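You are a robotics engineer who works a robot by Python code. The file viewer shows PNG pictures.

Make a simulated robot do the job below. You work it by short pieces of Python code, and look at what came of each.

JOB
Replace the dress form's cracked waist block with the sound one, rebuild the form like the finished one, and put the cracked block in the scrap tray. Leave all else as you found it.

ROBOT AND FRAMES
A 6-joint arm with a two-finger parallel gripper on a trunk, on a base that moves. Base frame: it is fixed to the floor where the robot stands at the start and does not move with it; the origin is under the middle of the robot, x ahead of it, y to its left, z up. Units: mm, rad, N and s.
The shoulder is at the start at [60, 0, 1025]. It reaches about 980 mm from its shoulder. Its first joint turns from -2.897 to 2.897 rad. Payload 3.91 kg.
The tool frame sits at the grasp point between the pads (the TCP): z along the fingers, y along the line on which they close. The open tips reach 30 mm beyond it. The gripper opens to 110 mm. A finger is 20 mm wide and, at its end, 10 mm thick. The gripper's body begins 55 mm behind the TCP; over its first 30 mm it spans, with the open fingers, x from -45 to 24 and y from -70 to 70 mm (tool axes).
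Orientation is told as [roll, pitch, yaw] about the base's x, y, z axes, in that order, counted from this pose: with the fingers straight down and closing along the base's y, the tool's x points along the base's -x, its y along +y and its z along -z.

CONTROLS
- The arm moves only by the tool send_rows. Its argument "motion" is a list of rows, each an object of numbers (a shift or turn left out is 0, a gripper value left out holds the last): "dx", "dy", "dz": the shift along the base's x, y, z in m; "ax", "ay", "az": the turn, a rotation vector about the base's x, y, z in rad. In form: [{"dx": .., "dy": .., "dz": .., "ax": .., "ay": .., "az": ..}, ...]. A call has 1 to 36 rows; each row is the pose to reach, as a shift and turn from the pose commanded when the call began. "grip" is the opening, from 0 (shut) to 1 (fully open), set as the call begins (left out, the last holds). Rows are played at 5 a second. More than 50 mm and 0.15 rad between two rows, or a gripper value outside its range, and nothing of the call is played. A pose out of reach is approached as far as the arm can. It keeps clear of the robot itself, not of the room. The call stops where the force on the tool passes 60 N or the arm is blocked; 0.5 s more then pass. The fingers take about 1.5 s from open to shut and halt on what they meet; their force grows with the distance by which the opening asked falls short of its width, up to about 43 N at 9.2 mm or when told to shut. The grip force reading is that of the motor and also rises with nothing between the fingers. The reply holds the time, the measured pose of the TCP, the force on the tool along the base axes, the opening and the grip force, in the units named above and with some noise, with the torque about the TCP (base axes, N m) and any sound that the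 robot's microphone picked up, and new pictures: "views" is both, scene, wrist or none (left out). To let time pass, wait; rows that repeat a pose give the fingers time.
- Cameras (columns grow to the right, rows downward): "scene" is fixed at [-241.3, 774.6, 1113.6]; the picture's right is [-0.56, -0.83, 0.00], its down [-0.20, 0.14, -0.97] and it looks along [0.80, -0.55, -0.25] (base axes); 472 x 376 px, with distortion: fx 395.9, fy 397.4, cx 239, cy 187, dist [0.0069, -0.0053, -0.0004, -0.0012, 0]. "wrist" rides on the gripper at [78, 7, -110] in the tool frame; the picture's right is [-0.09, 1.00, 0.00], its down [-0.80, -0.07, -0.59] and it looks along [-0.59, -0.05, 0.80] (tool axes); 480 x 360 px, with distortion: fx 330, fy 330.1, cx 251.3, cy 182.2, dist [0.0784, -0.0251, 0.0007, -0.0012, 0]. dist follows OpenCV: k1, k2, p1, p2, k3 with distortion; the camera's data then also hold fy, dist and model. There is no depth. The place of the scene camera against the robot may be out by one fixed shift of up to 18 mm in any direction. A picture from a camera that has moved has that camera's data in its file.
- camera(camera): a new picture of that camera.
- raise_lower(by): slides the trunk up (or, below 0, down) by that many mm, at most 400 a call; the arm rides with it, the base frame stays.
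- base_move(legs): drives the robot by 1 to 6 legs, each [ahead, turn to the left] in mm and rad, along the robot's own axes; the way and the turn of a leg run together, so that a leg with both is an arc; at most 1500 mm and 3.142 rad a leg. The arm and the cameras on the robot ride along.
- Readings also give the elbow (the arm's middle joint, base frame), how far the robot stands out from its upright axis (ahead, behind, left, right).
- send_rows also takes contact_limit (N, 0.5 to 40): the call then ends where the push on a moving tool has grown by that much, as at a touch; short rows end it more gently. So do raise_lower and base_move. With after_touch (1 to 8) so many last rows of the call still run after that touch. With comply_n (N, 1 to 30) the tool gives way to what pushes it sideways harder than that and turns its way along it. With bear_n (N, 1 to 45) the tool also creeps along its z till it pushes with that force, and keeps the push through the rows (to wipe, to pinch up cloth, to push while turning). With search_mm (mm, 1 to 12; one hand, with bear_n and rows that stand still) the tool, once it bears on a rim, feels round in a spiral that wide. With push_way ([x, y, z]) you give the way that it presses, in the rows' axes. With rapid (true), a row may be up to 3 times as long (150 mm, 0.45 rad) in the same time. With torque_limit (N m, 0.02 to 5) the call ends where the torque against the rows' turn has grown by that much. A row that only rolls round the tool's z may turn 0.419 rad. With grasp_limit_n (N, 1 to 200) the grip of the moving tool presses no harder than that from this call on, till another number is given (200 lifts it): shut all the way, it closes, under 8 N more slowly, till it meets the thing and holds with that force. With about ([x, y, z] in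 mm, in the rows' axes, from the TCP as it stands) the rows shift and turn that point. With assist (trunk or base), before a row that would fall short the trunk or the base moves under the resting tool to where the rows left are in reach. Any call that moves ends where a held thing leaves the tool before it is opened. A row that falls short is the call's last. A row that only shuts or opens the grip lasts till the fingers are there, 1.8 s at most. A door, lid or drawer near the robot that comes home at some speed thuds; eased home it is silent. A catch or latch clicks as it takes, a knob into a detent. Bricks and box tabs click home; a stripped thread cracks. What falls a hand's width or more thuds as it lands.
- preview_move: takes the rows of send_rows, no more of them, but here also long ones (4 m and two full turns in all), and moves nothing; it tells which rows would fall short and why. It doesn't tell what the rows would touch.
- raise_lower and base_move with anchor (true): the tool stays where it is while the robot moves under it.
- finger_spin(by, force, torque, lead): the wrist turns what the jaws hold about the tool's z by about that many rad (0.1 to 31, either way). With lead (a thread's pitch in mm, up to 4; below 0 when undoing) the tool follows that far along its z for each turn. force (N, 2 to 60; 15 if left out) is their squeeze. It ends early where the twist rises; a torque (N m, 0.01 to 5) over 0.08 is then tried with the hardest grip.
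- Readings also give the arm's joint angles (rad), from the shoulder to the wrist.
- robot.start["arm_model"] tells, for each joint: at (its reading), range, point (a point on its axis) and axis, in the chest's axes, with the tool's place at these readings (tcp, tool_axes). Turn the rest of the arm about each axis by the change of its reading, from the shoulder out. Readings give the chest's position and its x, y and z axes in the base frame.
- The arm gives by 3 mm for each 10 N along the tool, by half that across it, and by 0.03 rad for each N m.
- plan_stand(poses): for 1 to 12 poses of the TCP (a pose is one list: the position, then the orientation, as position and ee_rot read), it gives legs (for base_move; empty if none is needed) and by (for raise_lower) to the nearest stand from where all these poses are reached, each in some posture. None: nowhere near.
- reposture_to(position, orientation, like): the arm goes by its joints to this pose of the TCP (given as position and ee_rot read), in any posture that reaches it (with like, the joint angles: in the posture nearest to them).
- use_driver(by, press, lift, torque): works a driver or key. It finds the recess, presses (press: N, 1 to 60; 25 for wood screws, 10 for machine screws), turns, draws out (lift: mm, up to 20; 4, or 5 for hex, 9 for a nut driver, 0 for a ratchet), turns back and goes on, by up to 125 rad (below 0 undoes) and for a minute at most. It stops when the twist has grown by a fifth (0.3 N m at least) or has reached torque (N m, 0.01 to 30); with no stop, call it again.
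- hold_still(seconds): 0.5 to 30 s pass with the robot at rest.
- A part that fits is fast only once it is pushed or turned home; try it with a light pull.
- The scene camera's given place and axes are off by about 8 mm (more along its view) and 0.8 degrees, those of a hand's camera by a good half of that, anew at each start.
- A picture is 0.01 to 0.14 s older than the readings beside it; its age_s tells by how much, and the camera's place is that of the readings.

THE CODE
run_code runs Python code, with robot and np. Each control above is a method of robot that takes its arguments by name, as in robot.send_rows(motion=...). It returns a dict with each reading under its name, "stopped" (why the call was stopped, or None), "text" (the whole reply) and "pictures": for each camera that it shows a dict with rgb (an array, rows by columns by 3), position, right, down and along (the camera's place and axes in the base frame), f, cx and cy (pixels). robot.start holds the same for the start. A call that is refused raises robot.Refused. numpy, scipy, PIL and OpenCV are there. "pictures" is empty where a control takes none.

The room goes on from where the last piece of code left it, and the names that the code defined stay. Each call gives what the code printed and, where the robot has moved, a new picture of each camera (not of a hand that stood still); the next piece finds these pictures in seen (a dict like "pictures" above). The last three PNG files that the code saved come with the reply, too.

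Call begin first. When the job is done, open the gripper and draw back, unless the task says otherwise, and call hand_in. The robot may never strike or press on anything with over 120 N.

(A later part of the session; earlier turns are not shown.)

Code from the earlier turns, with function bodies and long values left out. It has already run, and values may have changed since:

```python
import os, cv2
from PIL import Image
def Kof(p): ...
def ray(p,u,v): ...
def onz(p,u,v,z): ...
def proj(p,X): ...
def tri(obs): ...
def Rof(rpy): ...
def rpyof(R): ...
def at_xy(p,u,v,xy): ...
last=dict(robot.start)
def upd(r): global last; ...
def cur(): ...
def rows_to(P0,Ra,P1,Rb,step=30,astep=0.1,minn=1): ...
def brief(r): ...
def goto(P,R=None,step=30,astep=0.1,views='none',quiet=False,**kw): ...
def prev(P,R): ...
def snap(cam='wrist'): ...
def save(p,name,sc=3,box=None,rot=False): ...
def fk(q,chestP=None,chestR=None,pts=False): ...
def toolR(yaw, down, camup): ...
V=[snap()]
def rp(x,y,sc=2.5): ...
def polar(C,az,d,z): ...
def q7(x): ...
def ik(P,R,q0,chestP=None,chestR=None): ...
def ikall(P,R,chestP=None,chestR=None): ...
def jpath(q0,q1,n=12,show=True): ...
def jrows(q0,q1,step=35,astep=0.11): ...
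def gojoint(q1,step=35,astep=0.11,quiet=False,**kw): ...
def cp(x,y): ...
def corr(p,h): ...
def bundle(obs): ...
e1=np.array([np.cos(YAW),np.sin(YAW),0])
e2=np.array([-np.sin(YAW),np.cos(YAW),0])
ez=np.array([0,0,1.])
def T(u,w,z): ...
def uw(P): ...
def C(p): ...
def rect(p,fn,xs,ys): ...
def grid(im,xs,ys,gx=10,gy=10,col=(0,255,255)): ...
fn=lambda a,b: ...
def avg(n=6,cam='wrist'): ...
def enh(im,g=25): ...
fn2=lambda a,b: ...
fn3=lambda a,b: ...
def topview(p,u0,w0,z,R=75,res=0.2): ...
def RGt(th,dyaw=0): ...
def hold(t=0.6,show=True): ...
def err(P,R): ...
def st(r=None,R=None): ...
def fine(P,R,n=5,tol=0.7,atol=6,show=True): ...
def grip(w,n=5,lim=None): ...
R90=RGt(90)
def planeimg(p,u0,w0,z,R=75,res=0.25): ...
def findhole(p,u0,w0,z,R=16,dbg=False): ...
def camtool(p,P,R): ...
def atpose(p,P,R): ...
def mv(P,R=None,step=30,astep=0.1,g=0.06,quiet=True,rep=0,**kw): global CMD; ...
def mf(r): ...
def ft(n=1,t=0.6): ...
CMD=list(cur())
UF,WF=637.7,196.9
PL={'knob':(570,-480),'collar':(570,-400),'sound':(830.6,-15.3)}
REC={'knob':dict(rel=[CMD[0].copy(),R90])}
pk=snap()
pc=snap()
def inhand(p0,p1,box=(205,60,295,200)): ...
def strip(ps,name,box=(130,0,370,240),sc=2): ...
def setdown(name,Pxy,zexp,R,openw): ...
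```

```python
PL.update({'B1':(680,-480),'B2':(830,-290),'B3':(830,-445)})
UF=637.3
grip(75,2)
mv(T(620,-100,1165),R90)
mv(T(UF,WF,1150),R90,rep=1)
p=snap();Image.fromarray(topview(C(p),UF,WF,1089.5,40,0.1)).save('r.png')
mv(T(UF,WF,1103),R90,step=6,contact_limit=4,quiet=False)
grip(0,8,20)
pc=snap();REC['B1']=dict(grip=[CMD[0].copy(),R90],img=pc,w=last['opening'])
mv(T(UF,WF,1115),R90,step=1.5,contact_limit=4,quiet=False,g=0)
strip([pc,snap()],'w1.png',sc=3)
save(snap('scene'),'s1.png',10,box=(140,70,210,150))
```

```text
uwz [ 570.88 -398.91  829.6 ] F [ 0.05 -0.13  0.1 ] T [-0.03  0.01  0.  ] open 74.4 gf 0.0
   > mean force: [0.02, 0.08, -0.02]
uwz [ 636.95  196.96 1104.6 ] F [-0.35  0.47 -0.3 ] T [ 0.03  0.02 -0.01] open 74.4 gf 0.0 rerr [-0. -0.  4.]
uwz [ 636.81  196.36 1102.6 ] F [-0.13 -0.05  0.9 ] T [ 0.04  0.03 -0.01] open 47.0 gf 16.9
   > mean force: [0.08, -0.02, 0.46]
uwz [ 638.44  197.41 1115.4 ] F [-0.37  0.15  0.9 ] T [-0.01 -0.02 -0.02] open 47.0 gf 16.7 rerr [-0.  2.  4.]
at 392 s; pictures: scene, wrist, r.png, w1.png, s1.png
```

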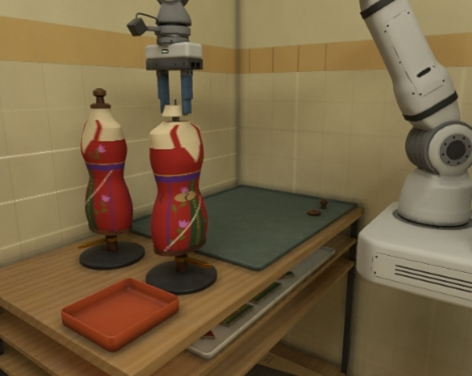

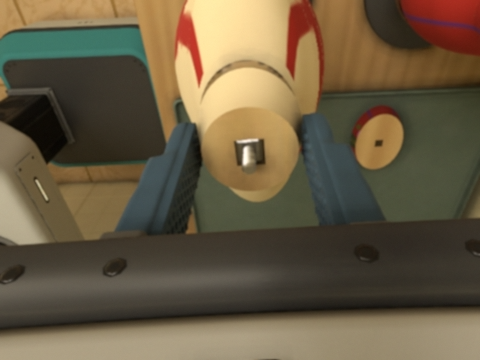

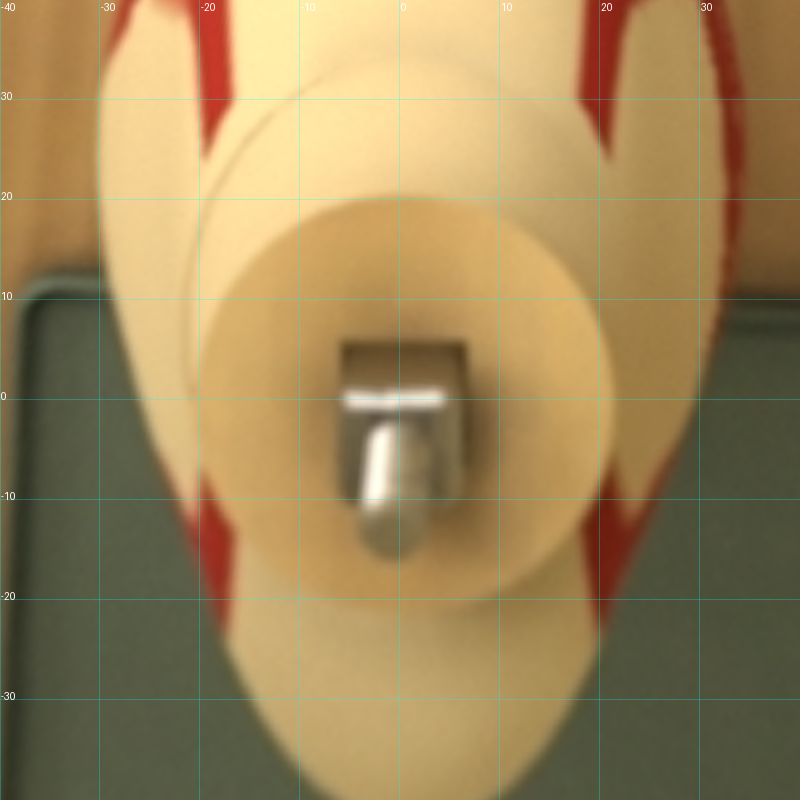

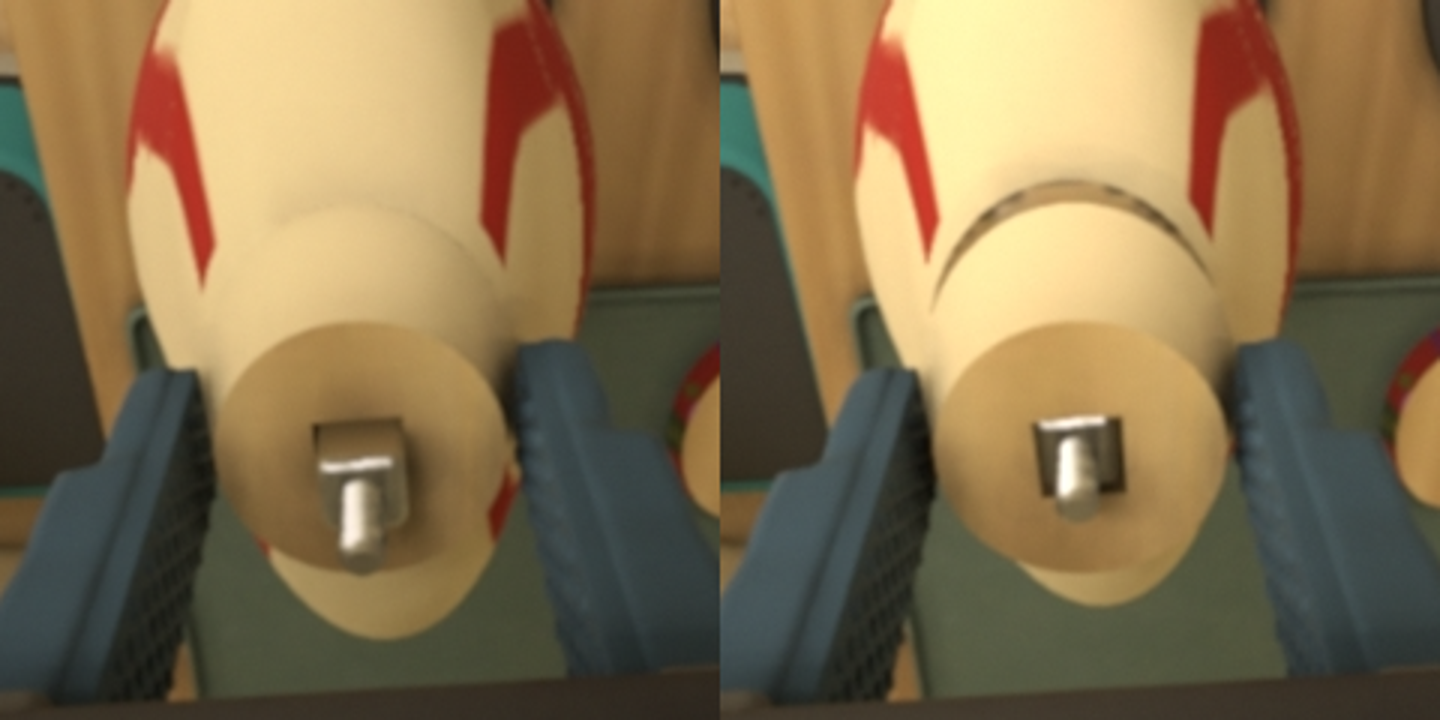

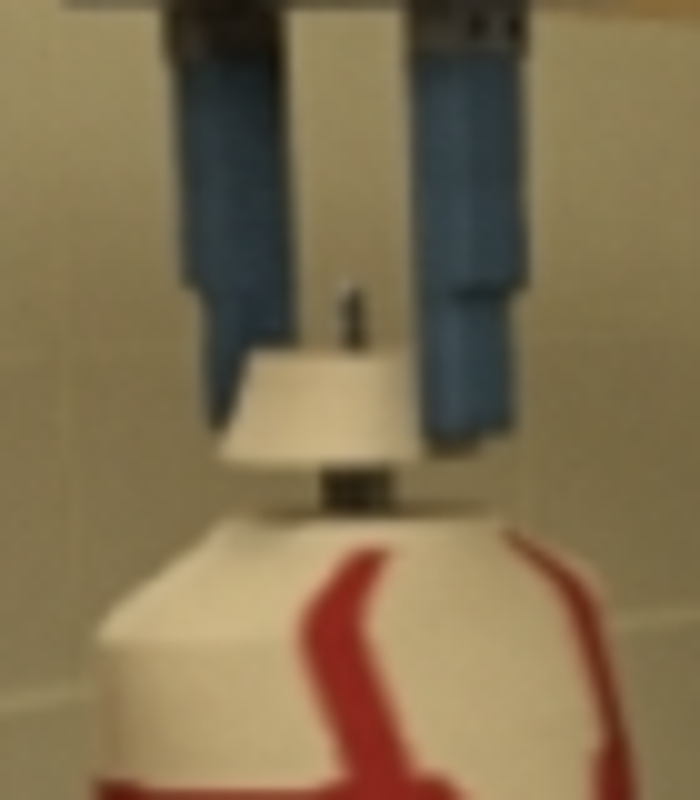

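```python
mv(T(UF,WF,1165),R90,step=4,contact_limit=4,g=0)
mv(T(620,-100,1165),R90)
if setdown('B1',PL['B1'],759,R90,70):
    mv(T(*PL['B1'],830),R90,step=15)
    strip([REC['B1']['img'],REC['B1']['img_rel'],REC['B1']['img_open']],'w1.png')
    grip(88,2)
    mv(T(620,-100,1165),R90)
    mv(T(UF,WF,1150),R90,rep=1)
    p=snap();Image.fromarray(topview(C(p),UF,WF,1068,40,0.1)).save('r.png')
```

```text
uwz [ 680.9  -479.51  758.8 ] F [-0.52 -0.21  1.  ] T [-0.04 -0.03 -0.03] open 47.0 gf 16.7 rerr [-0.  2.  4.]
   > stopped in row 14: the force on the tool changed by as much as was asked; the commanded pose now lies on the row's line, as far along as the tool got
set down z [ 679.98 -480.03  758.79] expected 759 F [-0.04 -0.24  0.54] True
uwz [ 680.96 -480.4   828.8 ] F [0.17 0.15 0.6 ] T [ 0.02 -0.03  0.02] open 88.0 gf 0.1
   > mean force: [0.01, -0.15, -0.05]
at 418 s; pictures: scene, wrist, w1.png, r.png
```

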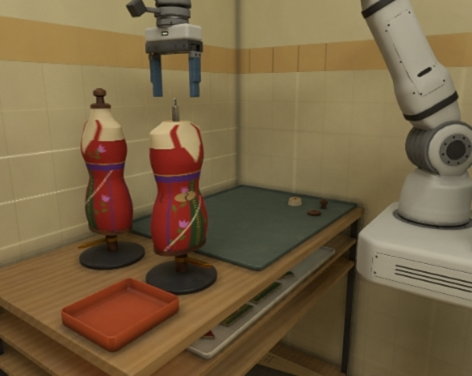

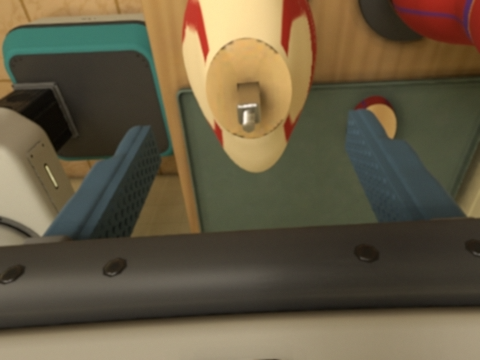

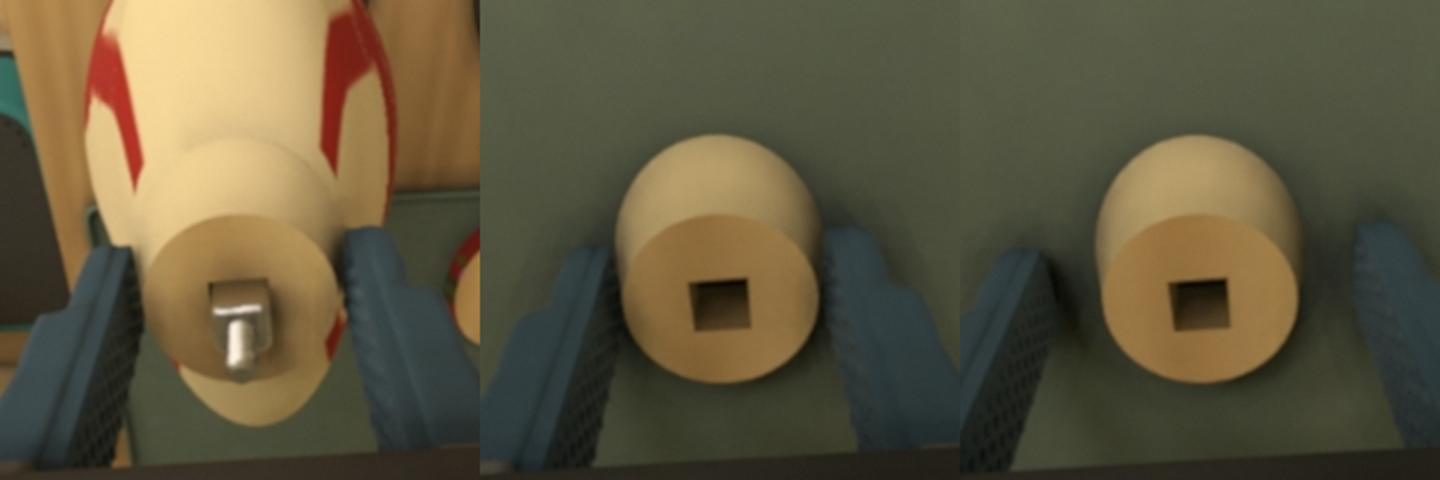

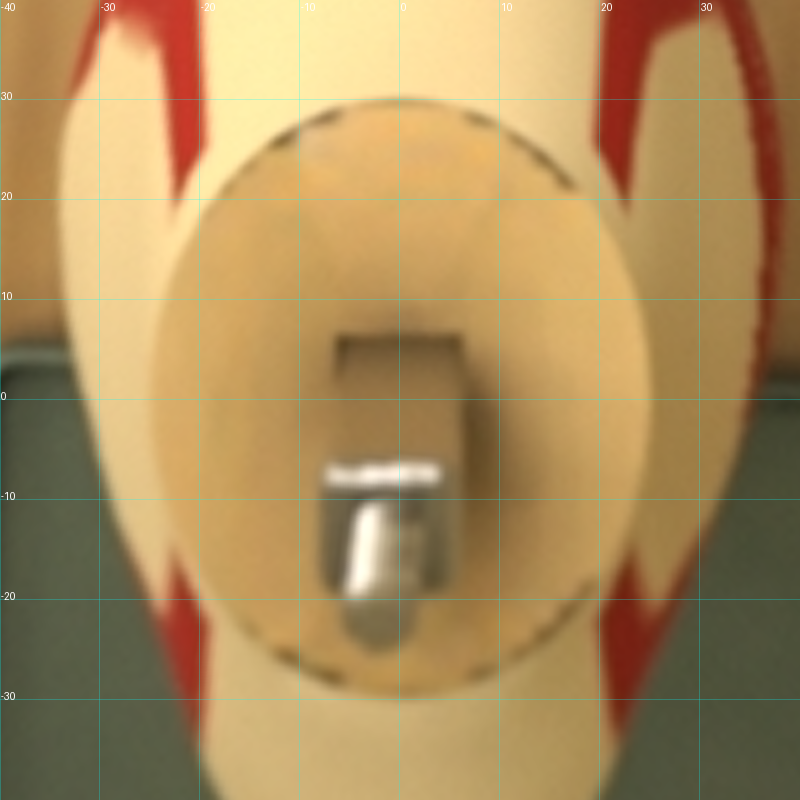

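```python
def take_top(name,ztcp,lim=20,n=8):
    r=mv(T(UF,WF,ztcp),R90,step=6,contact_limit=4,quiet=False)
    if r['stopped']: return False
    grip(0,n,lim)
    pc=snap();REC[name]=dict(grip=[CMD[0].copy(),R90],img=pc,w=last['opening'])
    r=mv(T(UF,WF,ztcp+12),R90,step=1.5,contact_limit=4,quiet=False,g=0)
    print(ft())
    strip([pc,snap()],'w1.png',sc=3)
    save(snap('scene'),'s1.png',10,box=(140,80,210,170))
    return not r['stopped']
take_top('B2',1083)
```

```text
uwz [ 637.43  195.78 1081.9 ] F [-0.45 -0.03  0.1 ] T [-0.02  0.01 -0.05] open 88.0 gf 0.0 rerr [-0.  2.  4.]
uwz [ 638.61  196.26 1082.9 ] F [-1.18 -0.48  0.5 ] T [-0.03  0.    0.  ] open 58.7 gf 20.6
   > mean force: [-0.14, 0.21, 0.2]
uwz [ 637.18  197.51 1093.5 ] F [ 0.25  0.33 -0.8 ] T [-0.03 -0.02  0.01] open 58.7 gf 20.0 rerr [-0.  3.  4.]
(array([-0.35, -0.01, -0.15]), array([ 0.03, -0.  ,  0.04]))
at 428 s; pictures: scene, wrist, w1.png, s1.png
```

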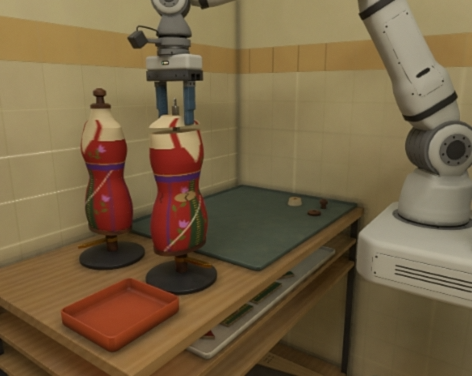

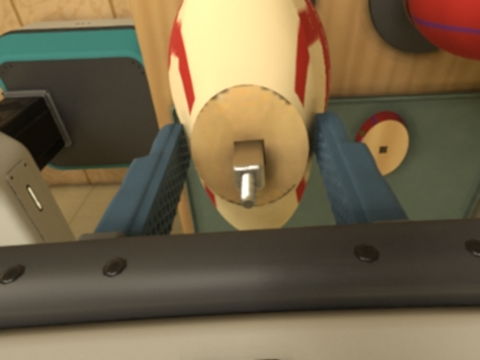

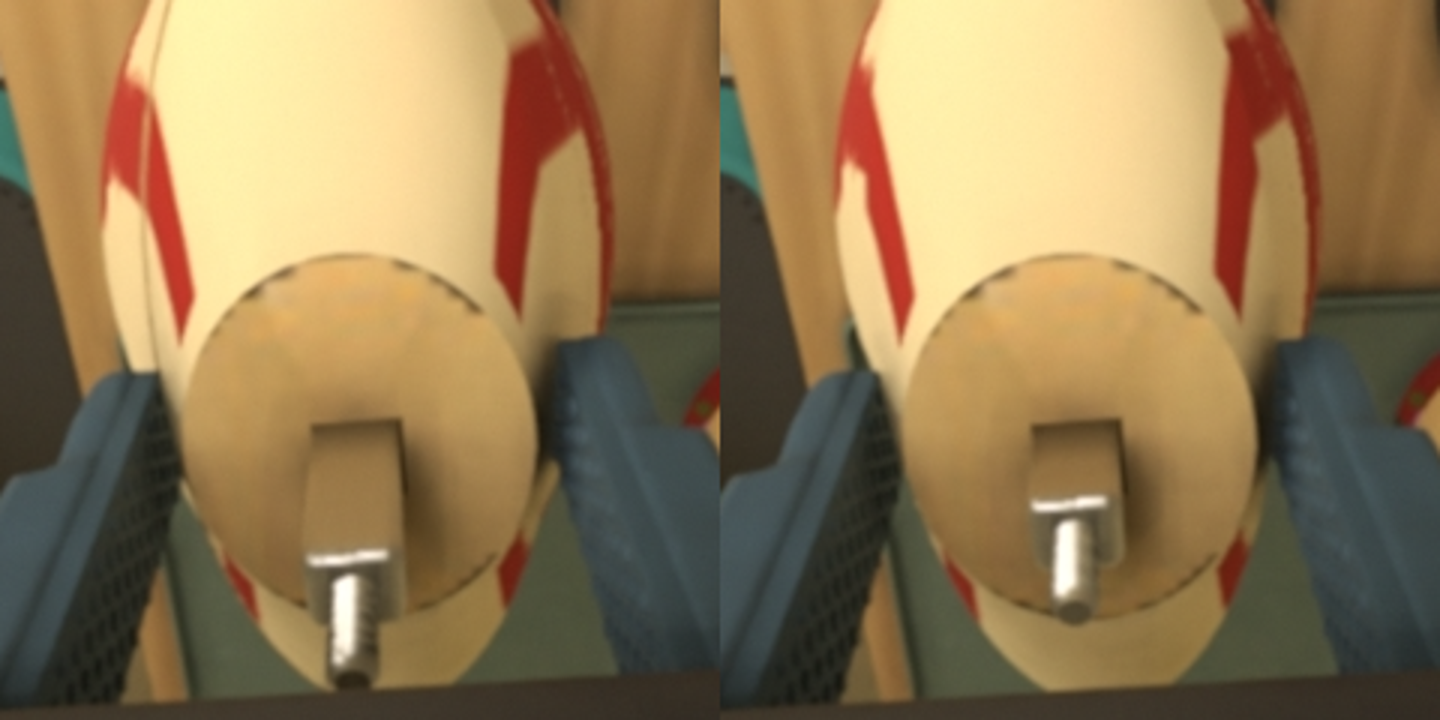

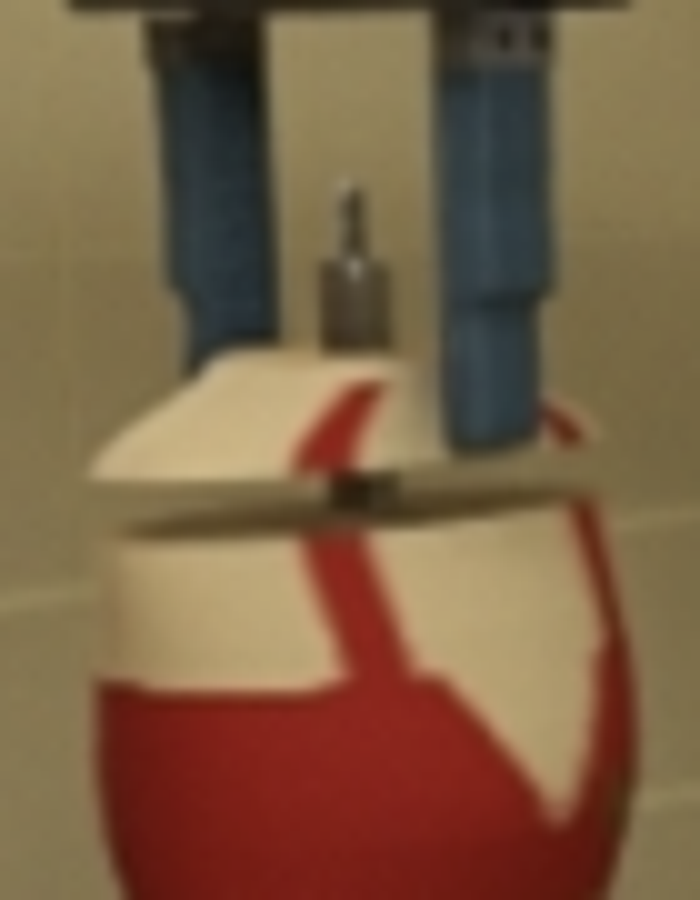

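```python
def park(name,R,zexp,openw,zclear=1165,P=None):
    P=CMD[0].copy()
    r=mv(np.r_[P[:2],zclear],R,step=4,contact_limit=4,g=0)
    if r['stopped']: return False
    mv(T(640,-60,zclear),R,step=20)
    ok=setdown(name,PL[name],zexp,R,openw)
    strip([REC[name]['img'],REC[name]['img_rel']]+([REC[name]['img_open']] if ok else []),'w1.png')
    if ok: mv(T(*PL[name],830),R,step=15)
    return ok
if park('B2',R90,760,85):
    grip(100,2)
    mv(T(620,-100,1165),R90)
    mv(T(UF,WF,1150),R90,rep=1)
    p=snap();Image.fromarray(topview(C(p),UF,WF,1047,75,0.2)).save('r.png')
    save(snap('scene'),'s1.png',10,box=(140,80,210,170))
```

```text
uwz [ 830.89 -290.66  757.4 ] F [ 0.51 -0.32  0.4 ] T [-0.   -0.03  0.02] open 58.8 gf 19.8 rerr [-0.  2.  6.]
   > stopped in row 15: the force on the tool changed by as much as was asked; the commanded pose now lies on the row's line, as far along as the tool got
set down z [ 830.01 -290.    757.4 ] expected 760 F [0.24 0.02 1.11] True
uwz [ 829.93 -290.37  828.9 ] F [-0.28  0.12  0.7 ] T [ 0.05  0.01 -0.03] open 99.7 gf 0.1
   > mean force: [-0.1, 0.19, -0.03]
at 455 s; pictures: scene, wrist, w1.png, r.png, s1.png
```

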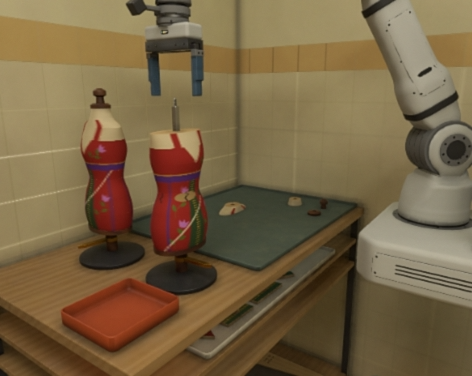

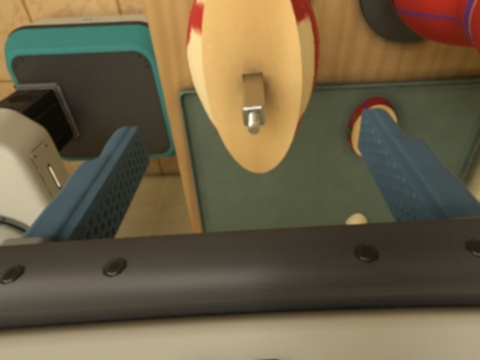

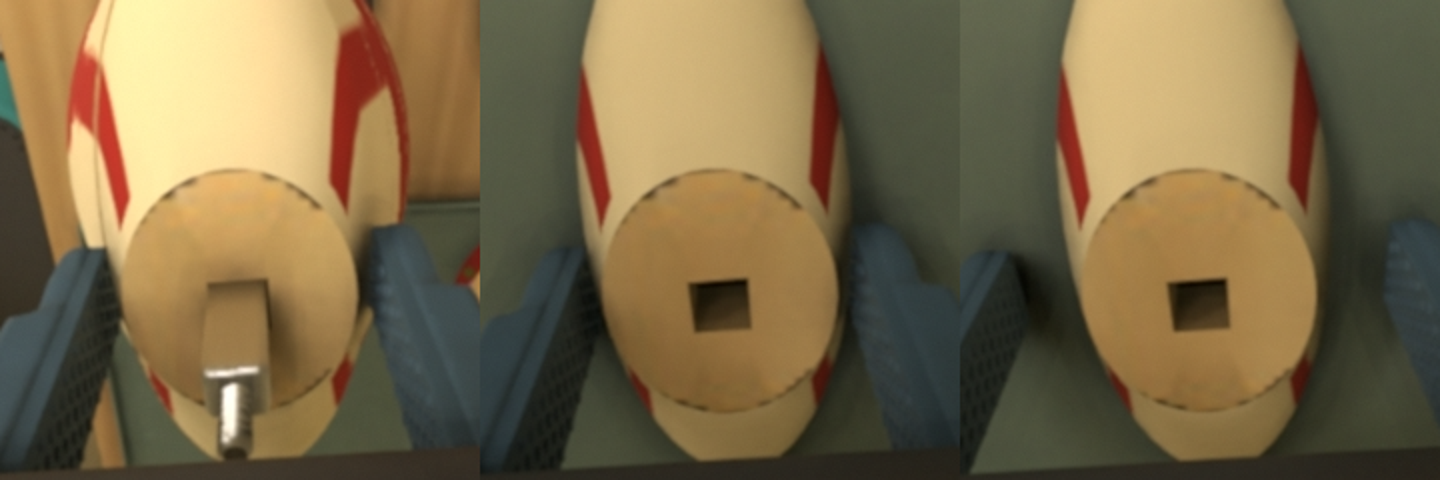

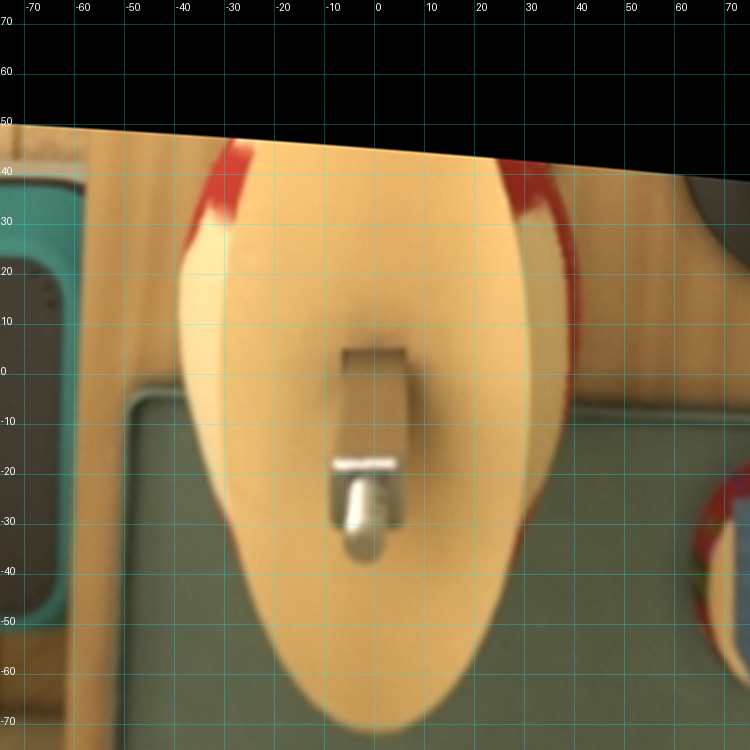

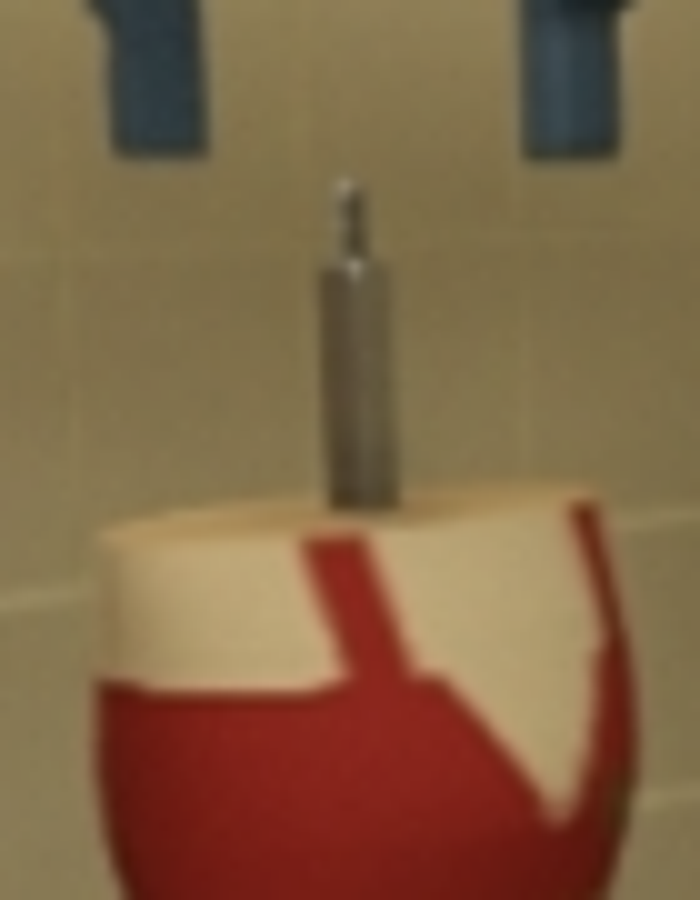

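```python
UF=637.0
mv(T(UF,WF,1085),R90,step=12,contact_limit=4)
take_top('B3',1065)
```

```text
uwz [ 636.85  196.99 1065.2 ] F [-0.02 -1.08  0.  ] T [-0.01  0.02  0.01] open 99.7 gf 0.1 rerr [-0.  2.  4.]
uwz [ 637.71  196.2  1069.6 ] F [-0.08 -0.18  7.8 ] T [0.02 0.04 0.02] open 69.6 gf 17.8
   > mean force: [0.03, -0.03, 3.9]
uwz [ 636.42  197.5  1078.8 ] F [-0.26 -0.11  5.3 ] T [-0.09  0.04  0.01] open 48.9 gf 2.7 rerr [1. 1. 2.]
   > stopped in row 8: the force on the tool changed by as much as was asked; the commanded pose now lies on the row's line, as far along as the tool got
(array([-0.59, -0.38,  4.24]), array([-0.03,  0.09,  0.02]))
at 467 s; pictures: scene, wrist, w1.png, s1.png
```

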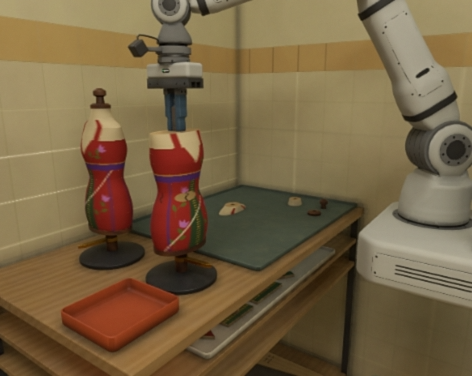

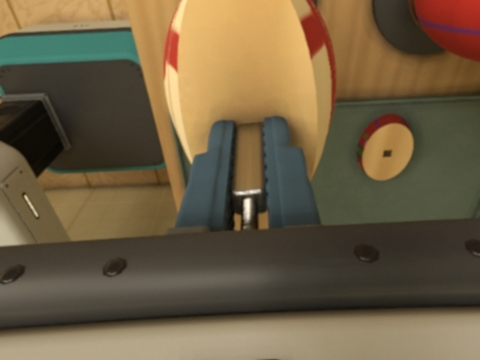

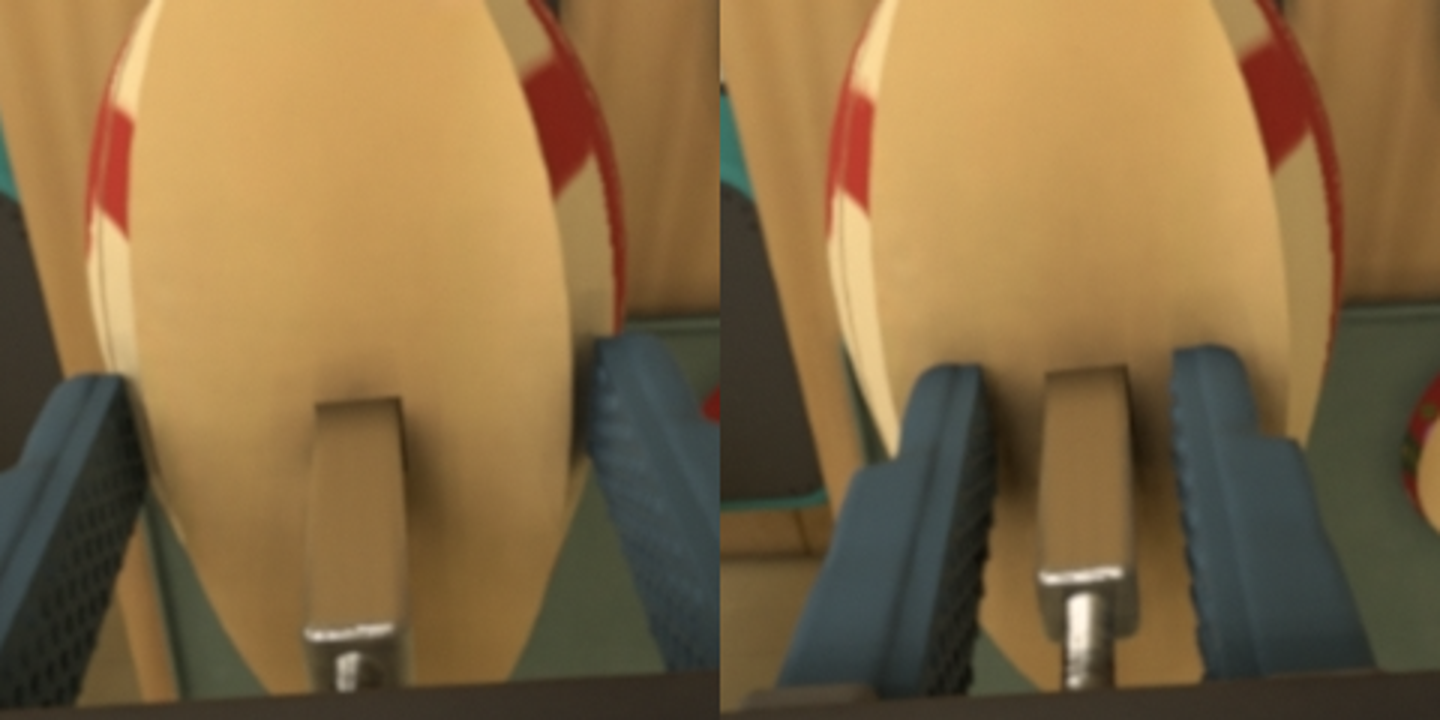

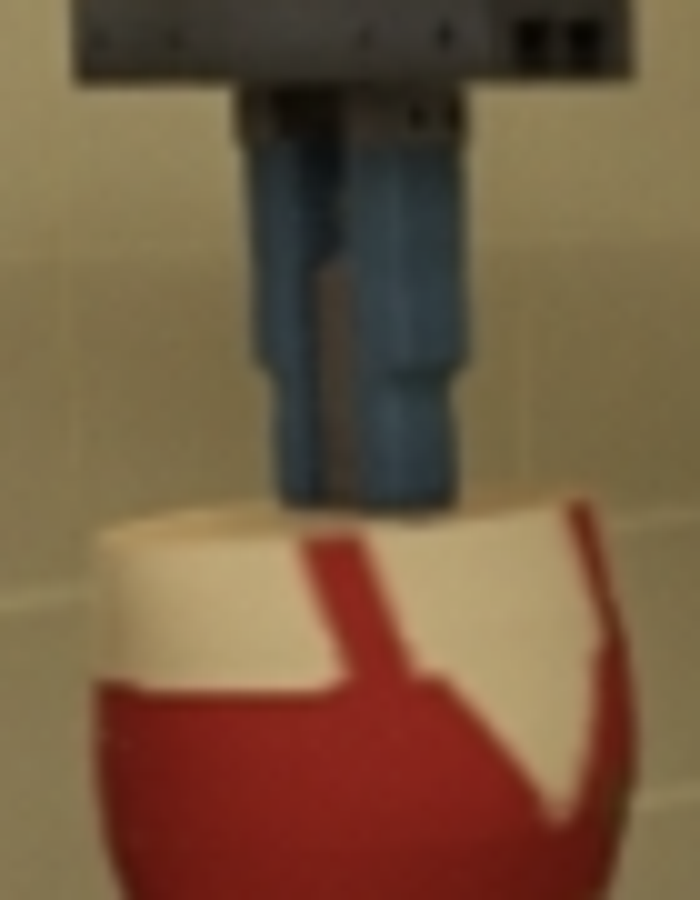

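```python
r=upd(robot.send_rows(motion=[dict(dz=0.003)]*4,grip=50/110));CMD[0]=CMD[0]+3*ez;st(r)
mv(T(UF,WF,1160),R90,step=10,contact_limit=4,quiet=False)
grip(110,3)
mv(T(UF,20,1170),R90)
mv(T(UF,0,1080),RGt(25))
mv(T(UF,75,975),RGt(-15),rep=2,quiet=False)
pv=avg(3);V.append(pv) #19
xs=np.arange(-60,60,0.125);ys=np.arange(1060,910,-0.125)
fn=lambda a,b: np.outer(UF+a,e1)+np.outer(WF+0*a,e2)+np.outer(b,ez)
im=np.clip(rect(C(pv),fn,xs,ys),0,255)
grid(im.astype(np.uint8),xs,ys,5,10).save('r.png')
```

```text
uwz [ 636.71  197.16 1078.5 ] F [-0.69 -0.36  1.1 ] T [0.02 0.02 0.01] open 50.0 gf 0.0
   > mean force: [0.22, 0.01, 1.29]
uwz [ 637.68  195.35 1157.8 ] F [-1.15  0.37 -0.1 ] T [-0.01 -0.01  0.  ] open 50.0 gf 0.1 rerr [-2. -1. -2.]
uwz [ 636.51  196.7  1156.5 ] F [ 0.63 -0.05  0.  ] T [ 0.01  0.01 -0.03] open 109.9 gf 0.1
   > mean force: [0.01, 0.1, -0.14]
uwz [636.92  75.89 974.2 ] F [ 0.68 -0.18  0.2 ] T [ 0.05 -0.   -0.02] open 109.9 gf 0.1 rerr [-3. -2.  0.]
   > mean force: [-0.01, -0.04, -0.07]
at 479 s; pictures: scene, wrist, r.png
```

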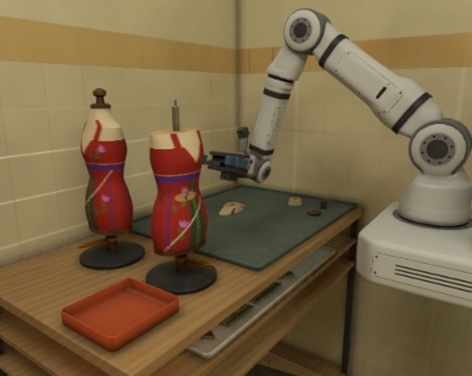

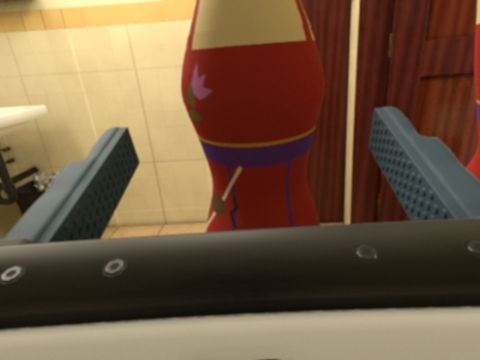

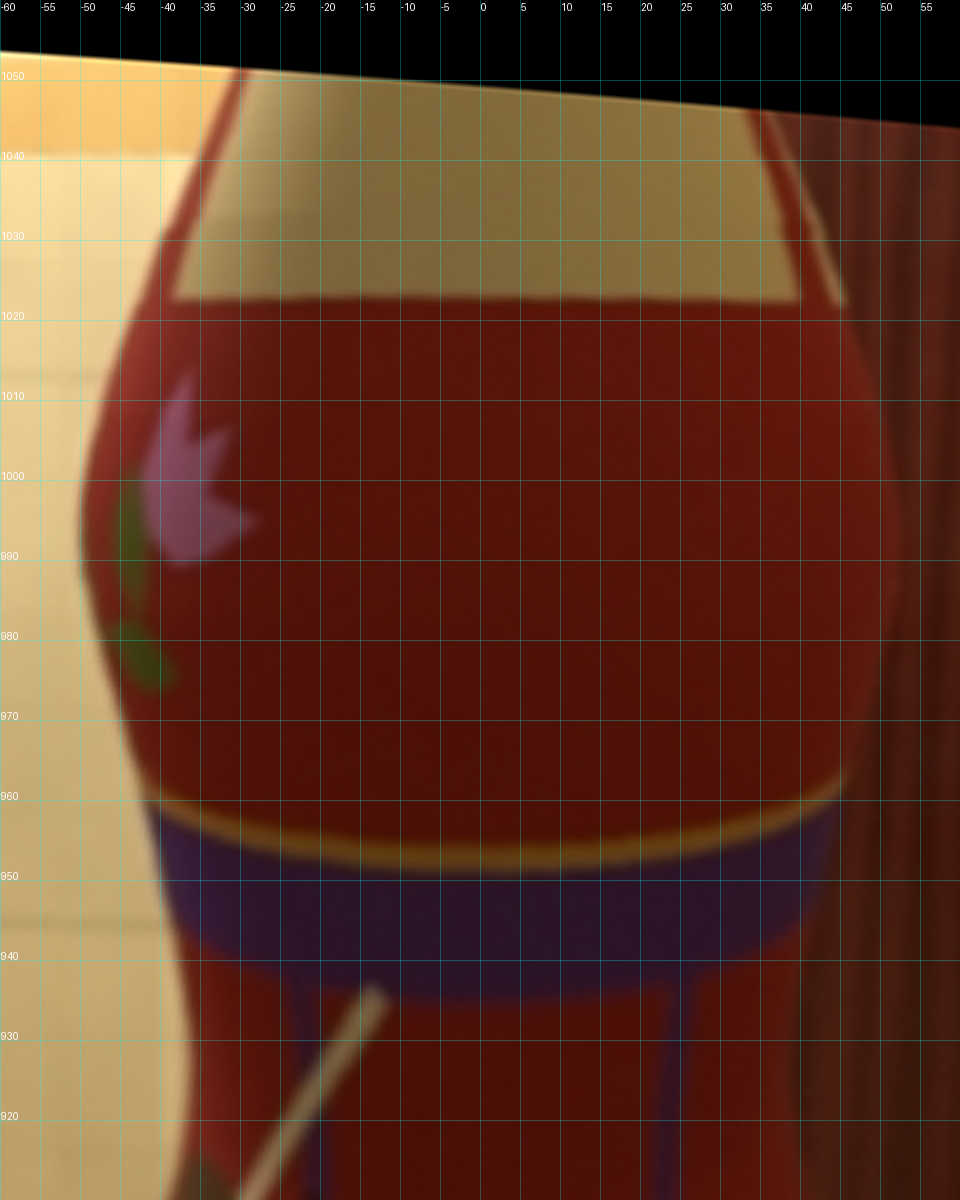

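```python
PL.update({'ST':(706,-20),'B6':(706,-190),'B7':(576,-20),'B8':(576,-170)})
def side(u,w,zc,d,th,dyaw=0):
    R=RGt(th,dyaw)
    corner=T(u,w+d,zc)
    return corner-30*R[:,2]+10*R[:,0],R
UF=637.4
Pg,Rg=side(UF,WF,993,-4,22)
print(uw(Pg))
mv(T(UF,40,1000),RGt(0))
mv(Pg-90*e2,Rg,rep=1,quiet=False)
p1=snap()
mv(Pg-35*e2,Rg,step=5,contact_limit=3,quiet=False)
p2=snap()
strip([p1,p2],'w1.png',box=(80,0,420,260),sc=2.2)
```

```text
[ 637.4   168.83 1013.51]
uwz [ 637.92   76.98 1012.8 ] F [ 0.31 -0.56 -0.7 ] T [ 0.01 -0.    0.02] open 109.9 gf 0.1 rerr [ 1. -3.  0.]
uwz [ 636.44  134.84 1012.3 ] F [-0.16  0.39  1.1 ] T [ 0.03 -0.02 -0.01] open 109.9 gf 0.0 rerr [ 1. -3.  0.]
at 485 s; pictures: scene, wrist, w1.png
```

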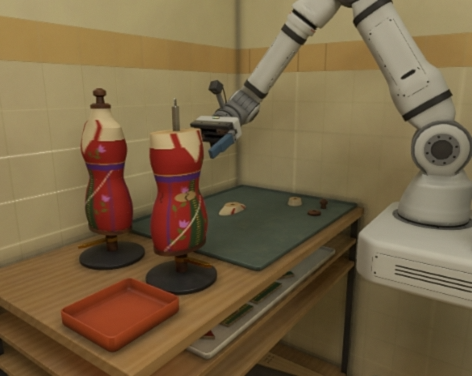

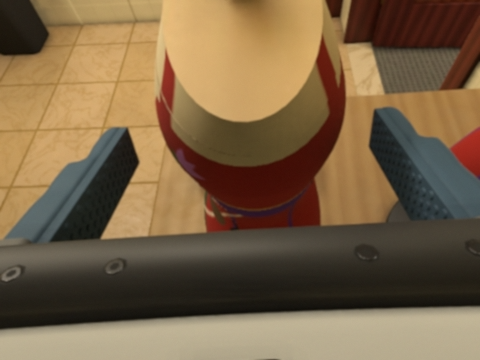

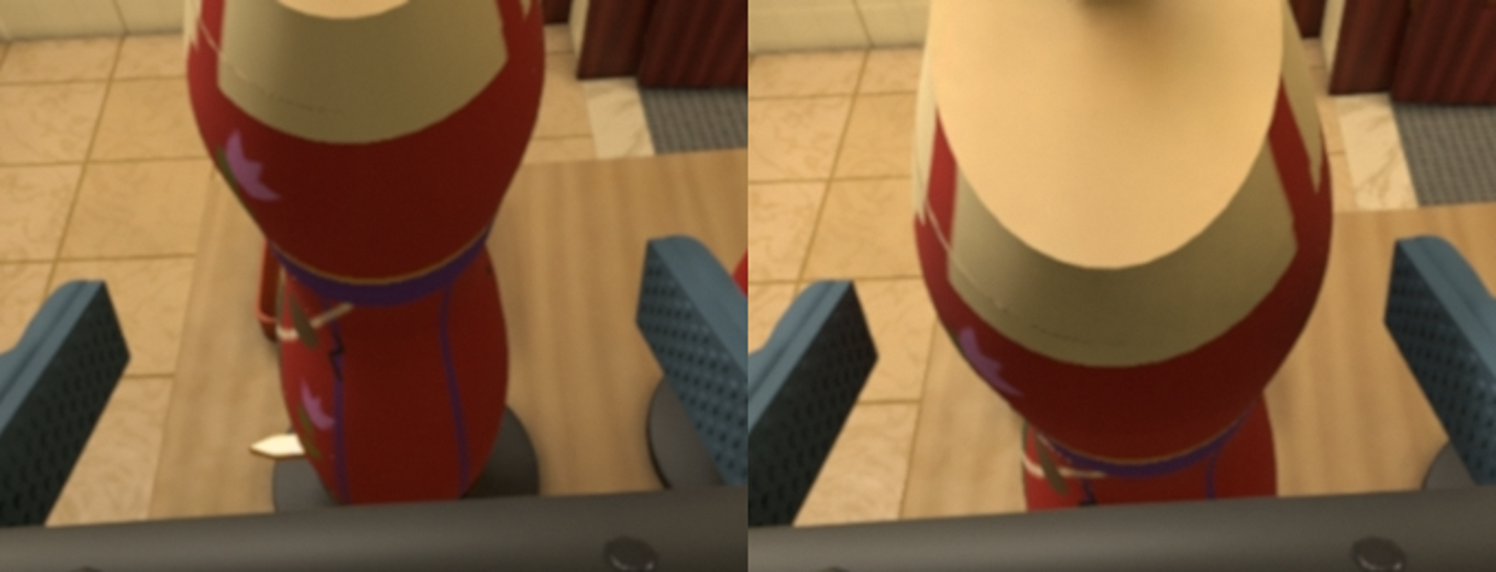

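```python
Pg,Rg=side(UF,WF,993.7,-4,22)
mv(Pg,Rg,step=2,contact_limit=2.5,quiet=False)
print(ft())
p2=snap();save(p2,'w1.png',3,box=(60,0,440,260))
save(snap('scene'),'s1.png',9,box=(140,70,260,190))
```

```text
uwz [ 637.54  168.85 1013.  ] F [0.84 0.19 0.5 ] T [ 0.   -0.02  0.  ] open 109.9 gf 0.1 rerr [ 1. -3.  2.]
(array([-0.02,  0.44, -0.11]), array([ 0.01, -0.01, -0.02]))
at 489 s; pictures: scene, wrist, w1.png, s1.png
```

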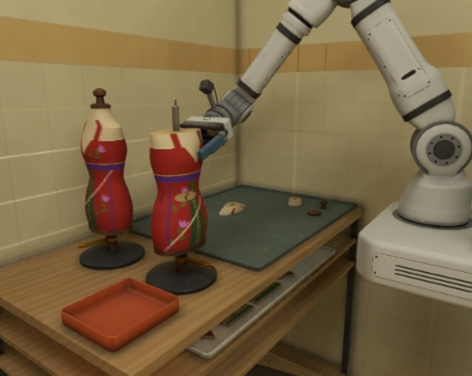

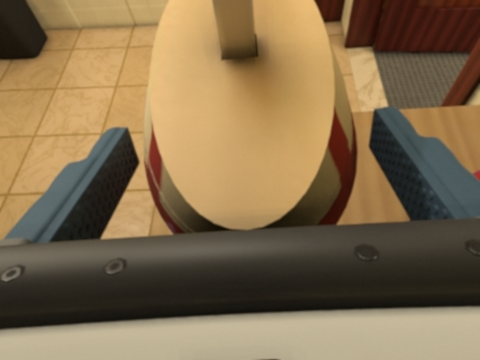

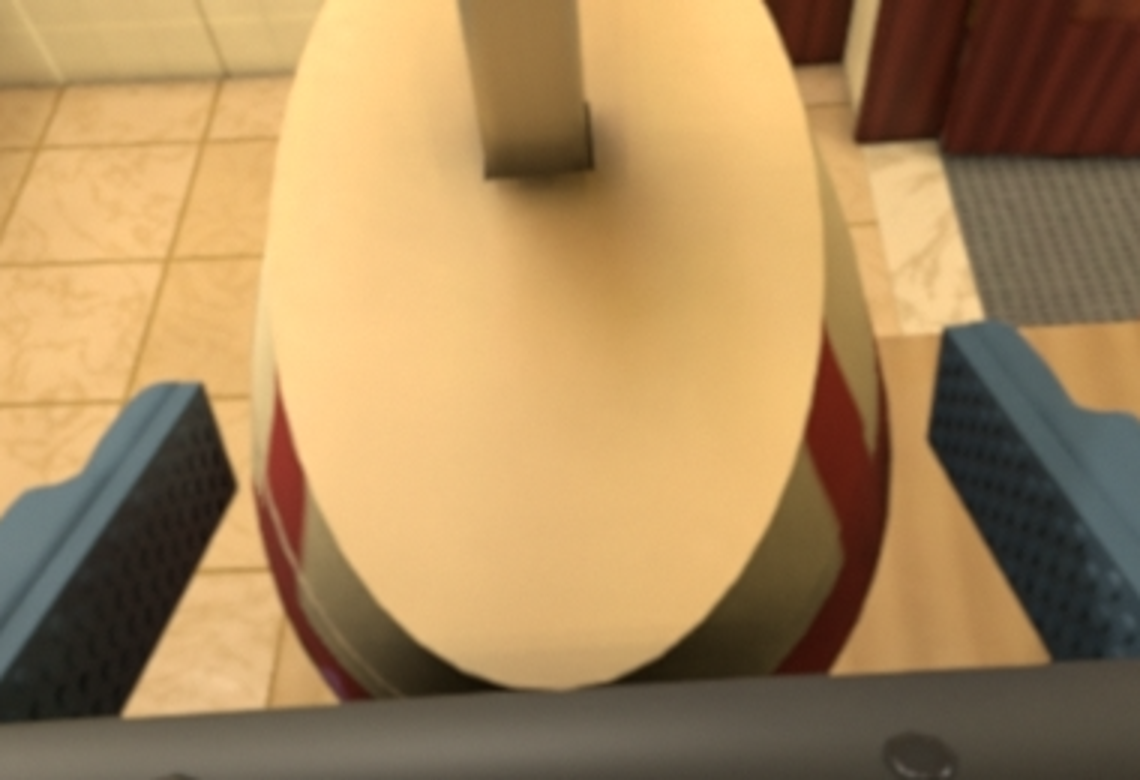

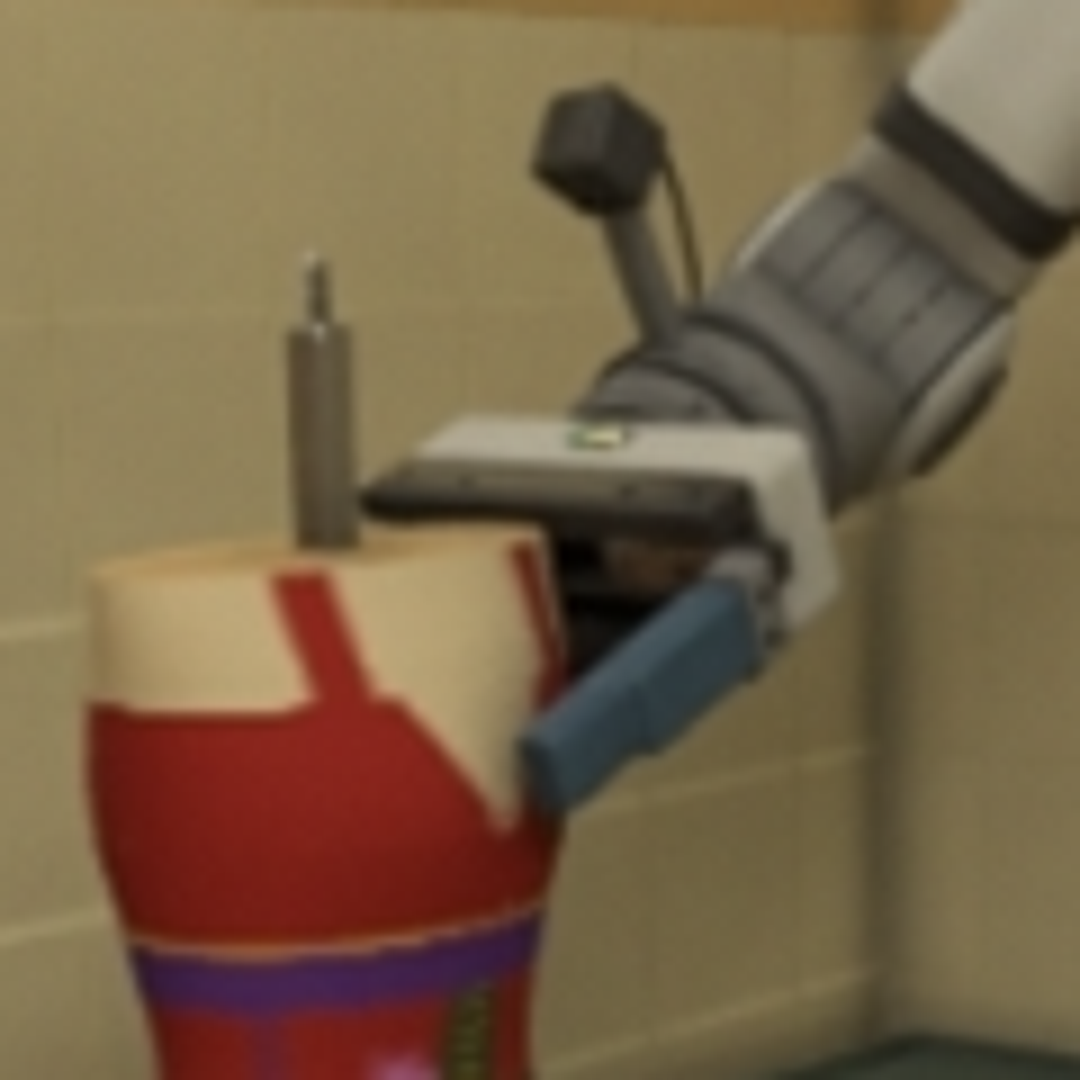

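```python
grip(0,8,35)
pc=snap();REC['ST']=dict(grip=[CMD[0].copy(),Rg],img=pc,w=last['opening'])
r=mv(CMD[0]+10*ez,Rg,step=1.0,contact_limit=7,quiet=False,g=0)
print(ft())
strip([pc,snap()],'w1.png',box=(100,0,400,240),sc=2.4)
save(snap('scene'),'s1.png',9,box=(130,85,240,195))
```

```text
uwz [ 637.47  168.66 1012.7 ] F [-0.15  0.17  0.6 ] T [ 0.03 -0.04  0.  ] open 97.3 gf 33.5
   > mean force: [-0.19, -0.29, 0.48]
uwz [ 637.65  169.35 1021.1 ] F [-1.51 -0.24 -2.5 ] T [-0.09 -0.02  0.02] open 97.3 gf 33.9 rerr [-3. -3.  2.]
(array([-1.04, -0.85, -2.91]), array([-0.12,  0.01,  0.  ]))
at 495 s; pictures: scene, wrist, w1.png, s1.png
```

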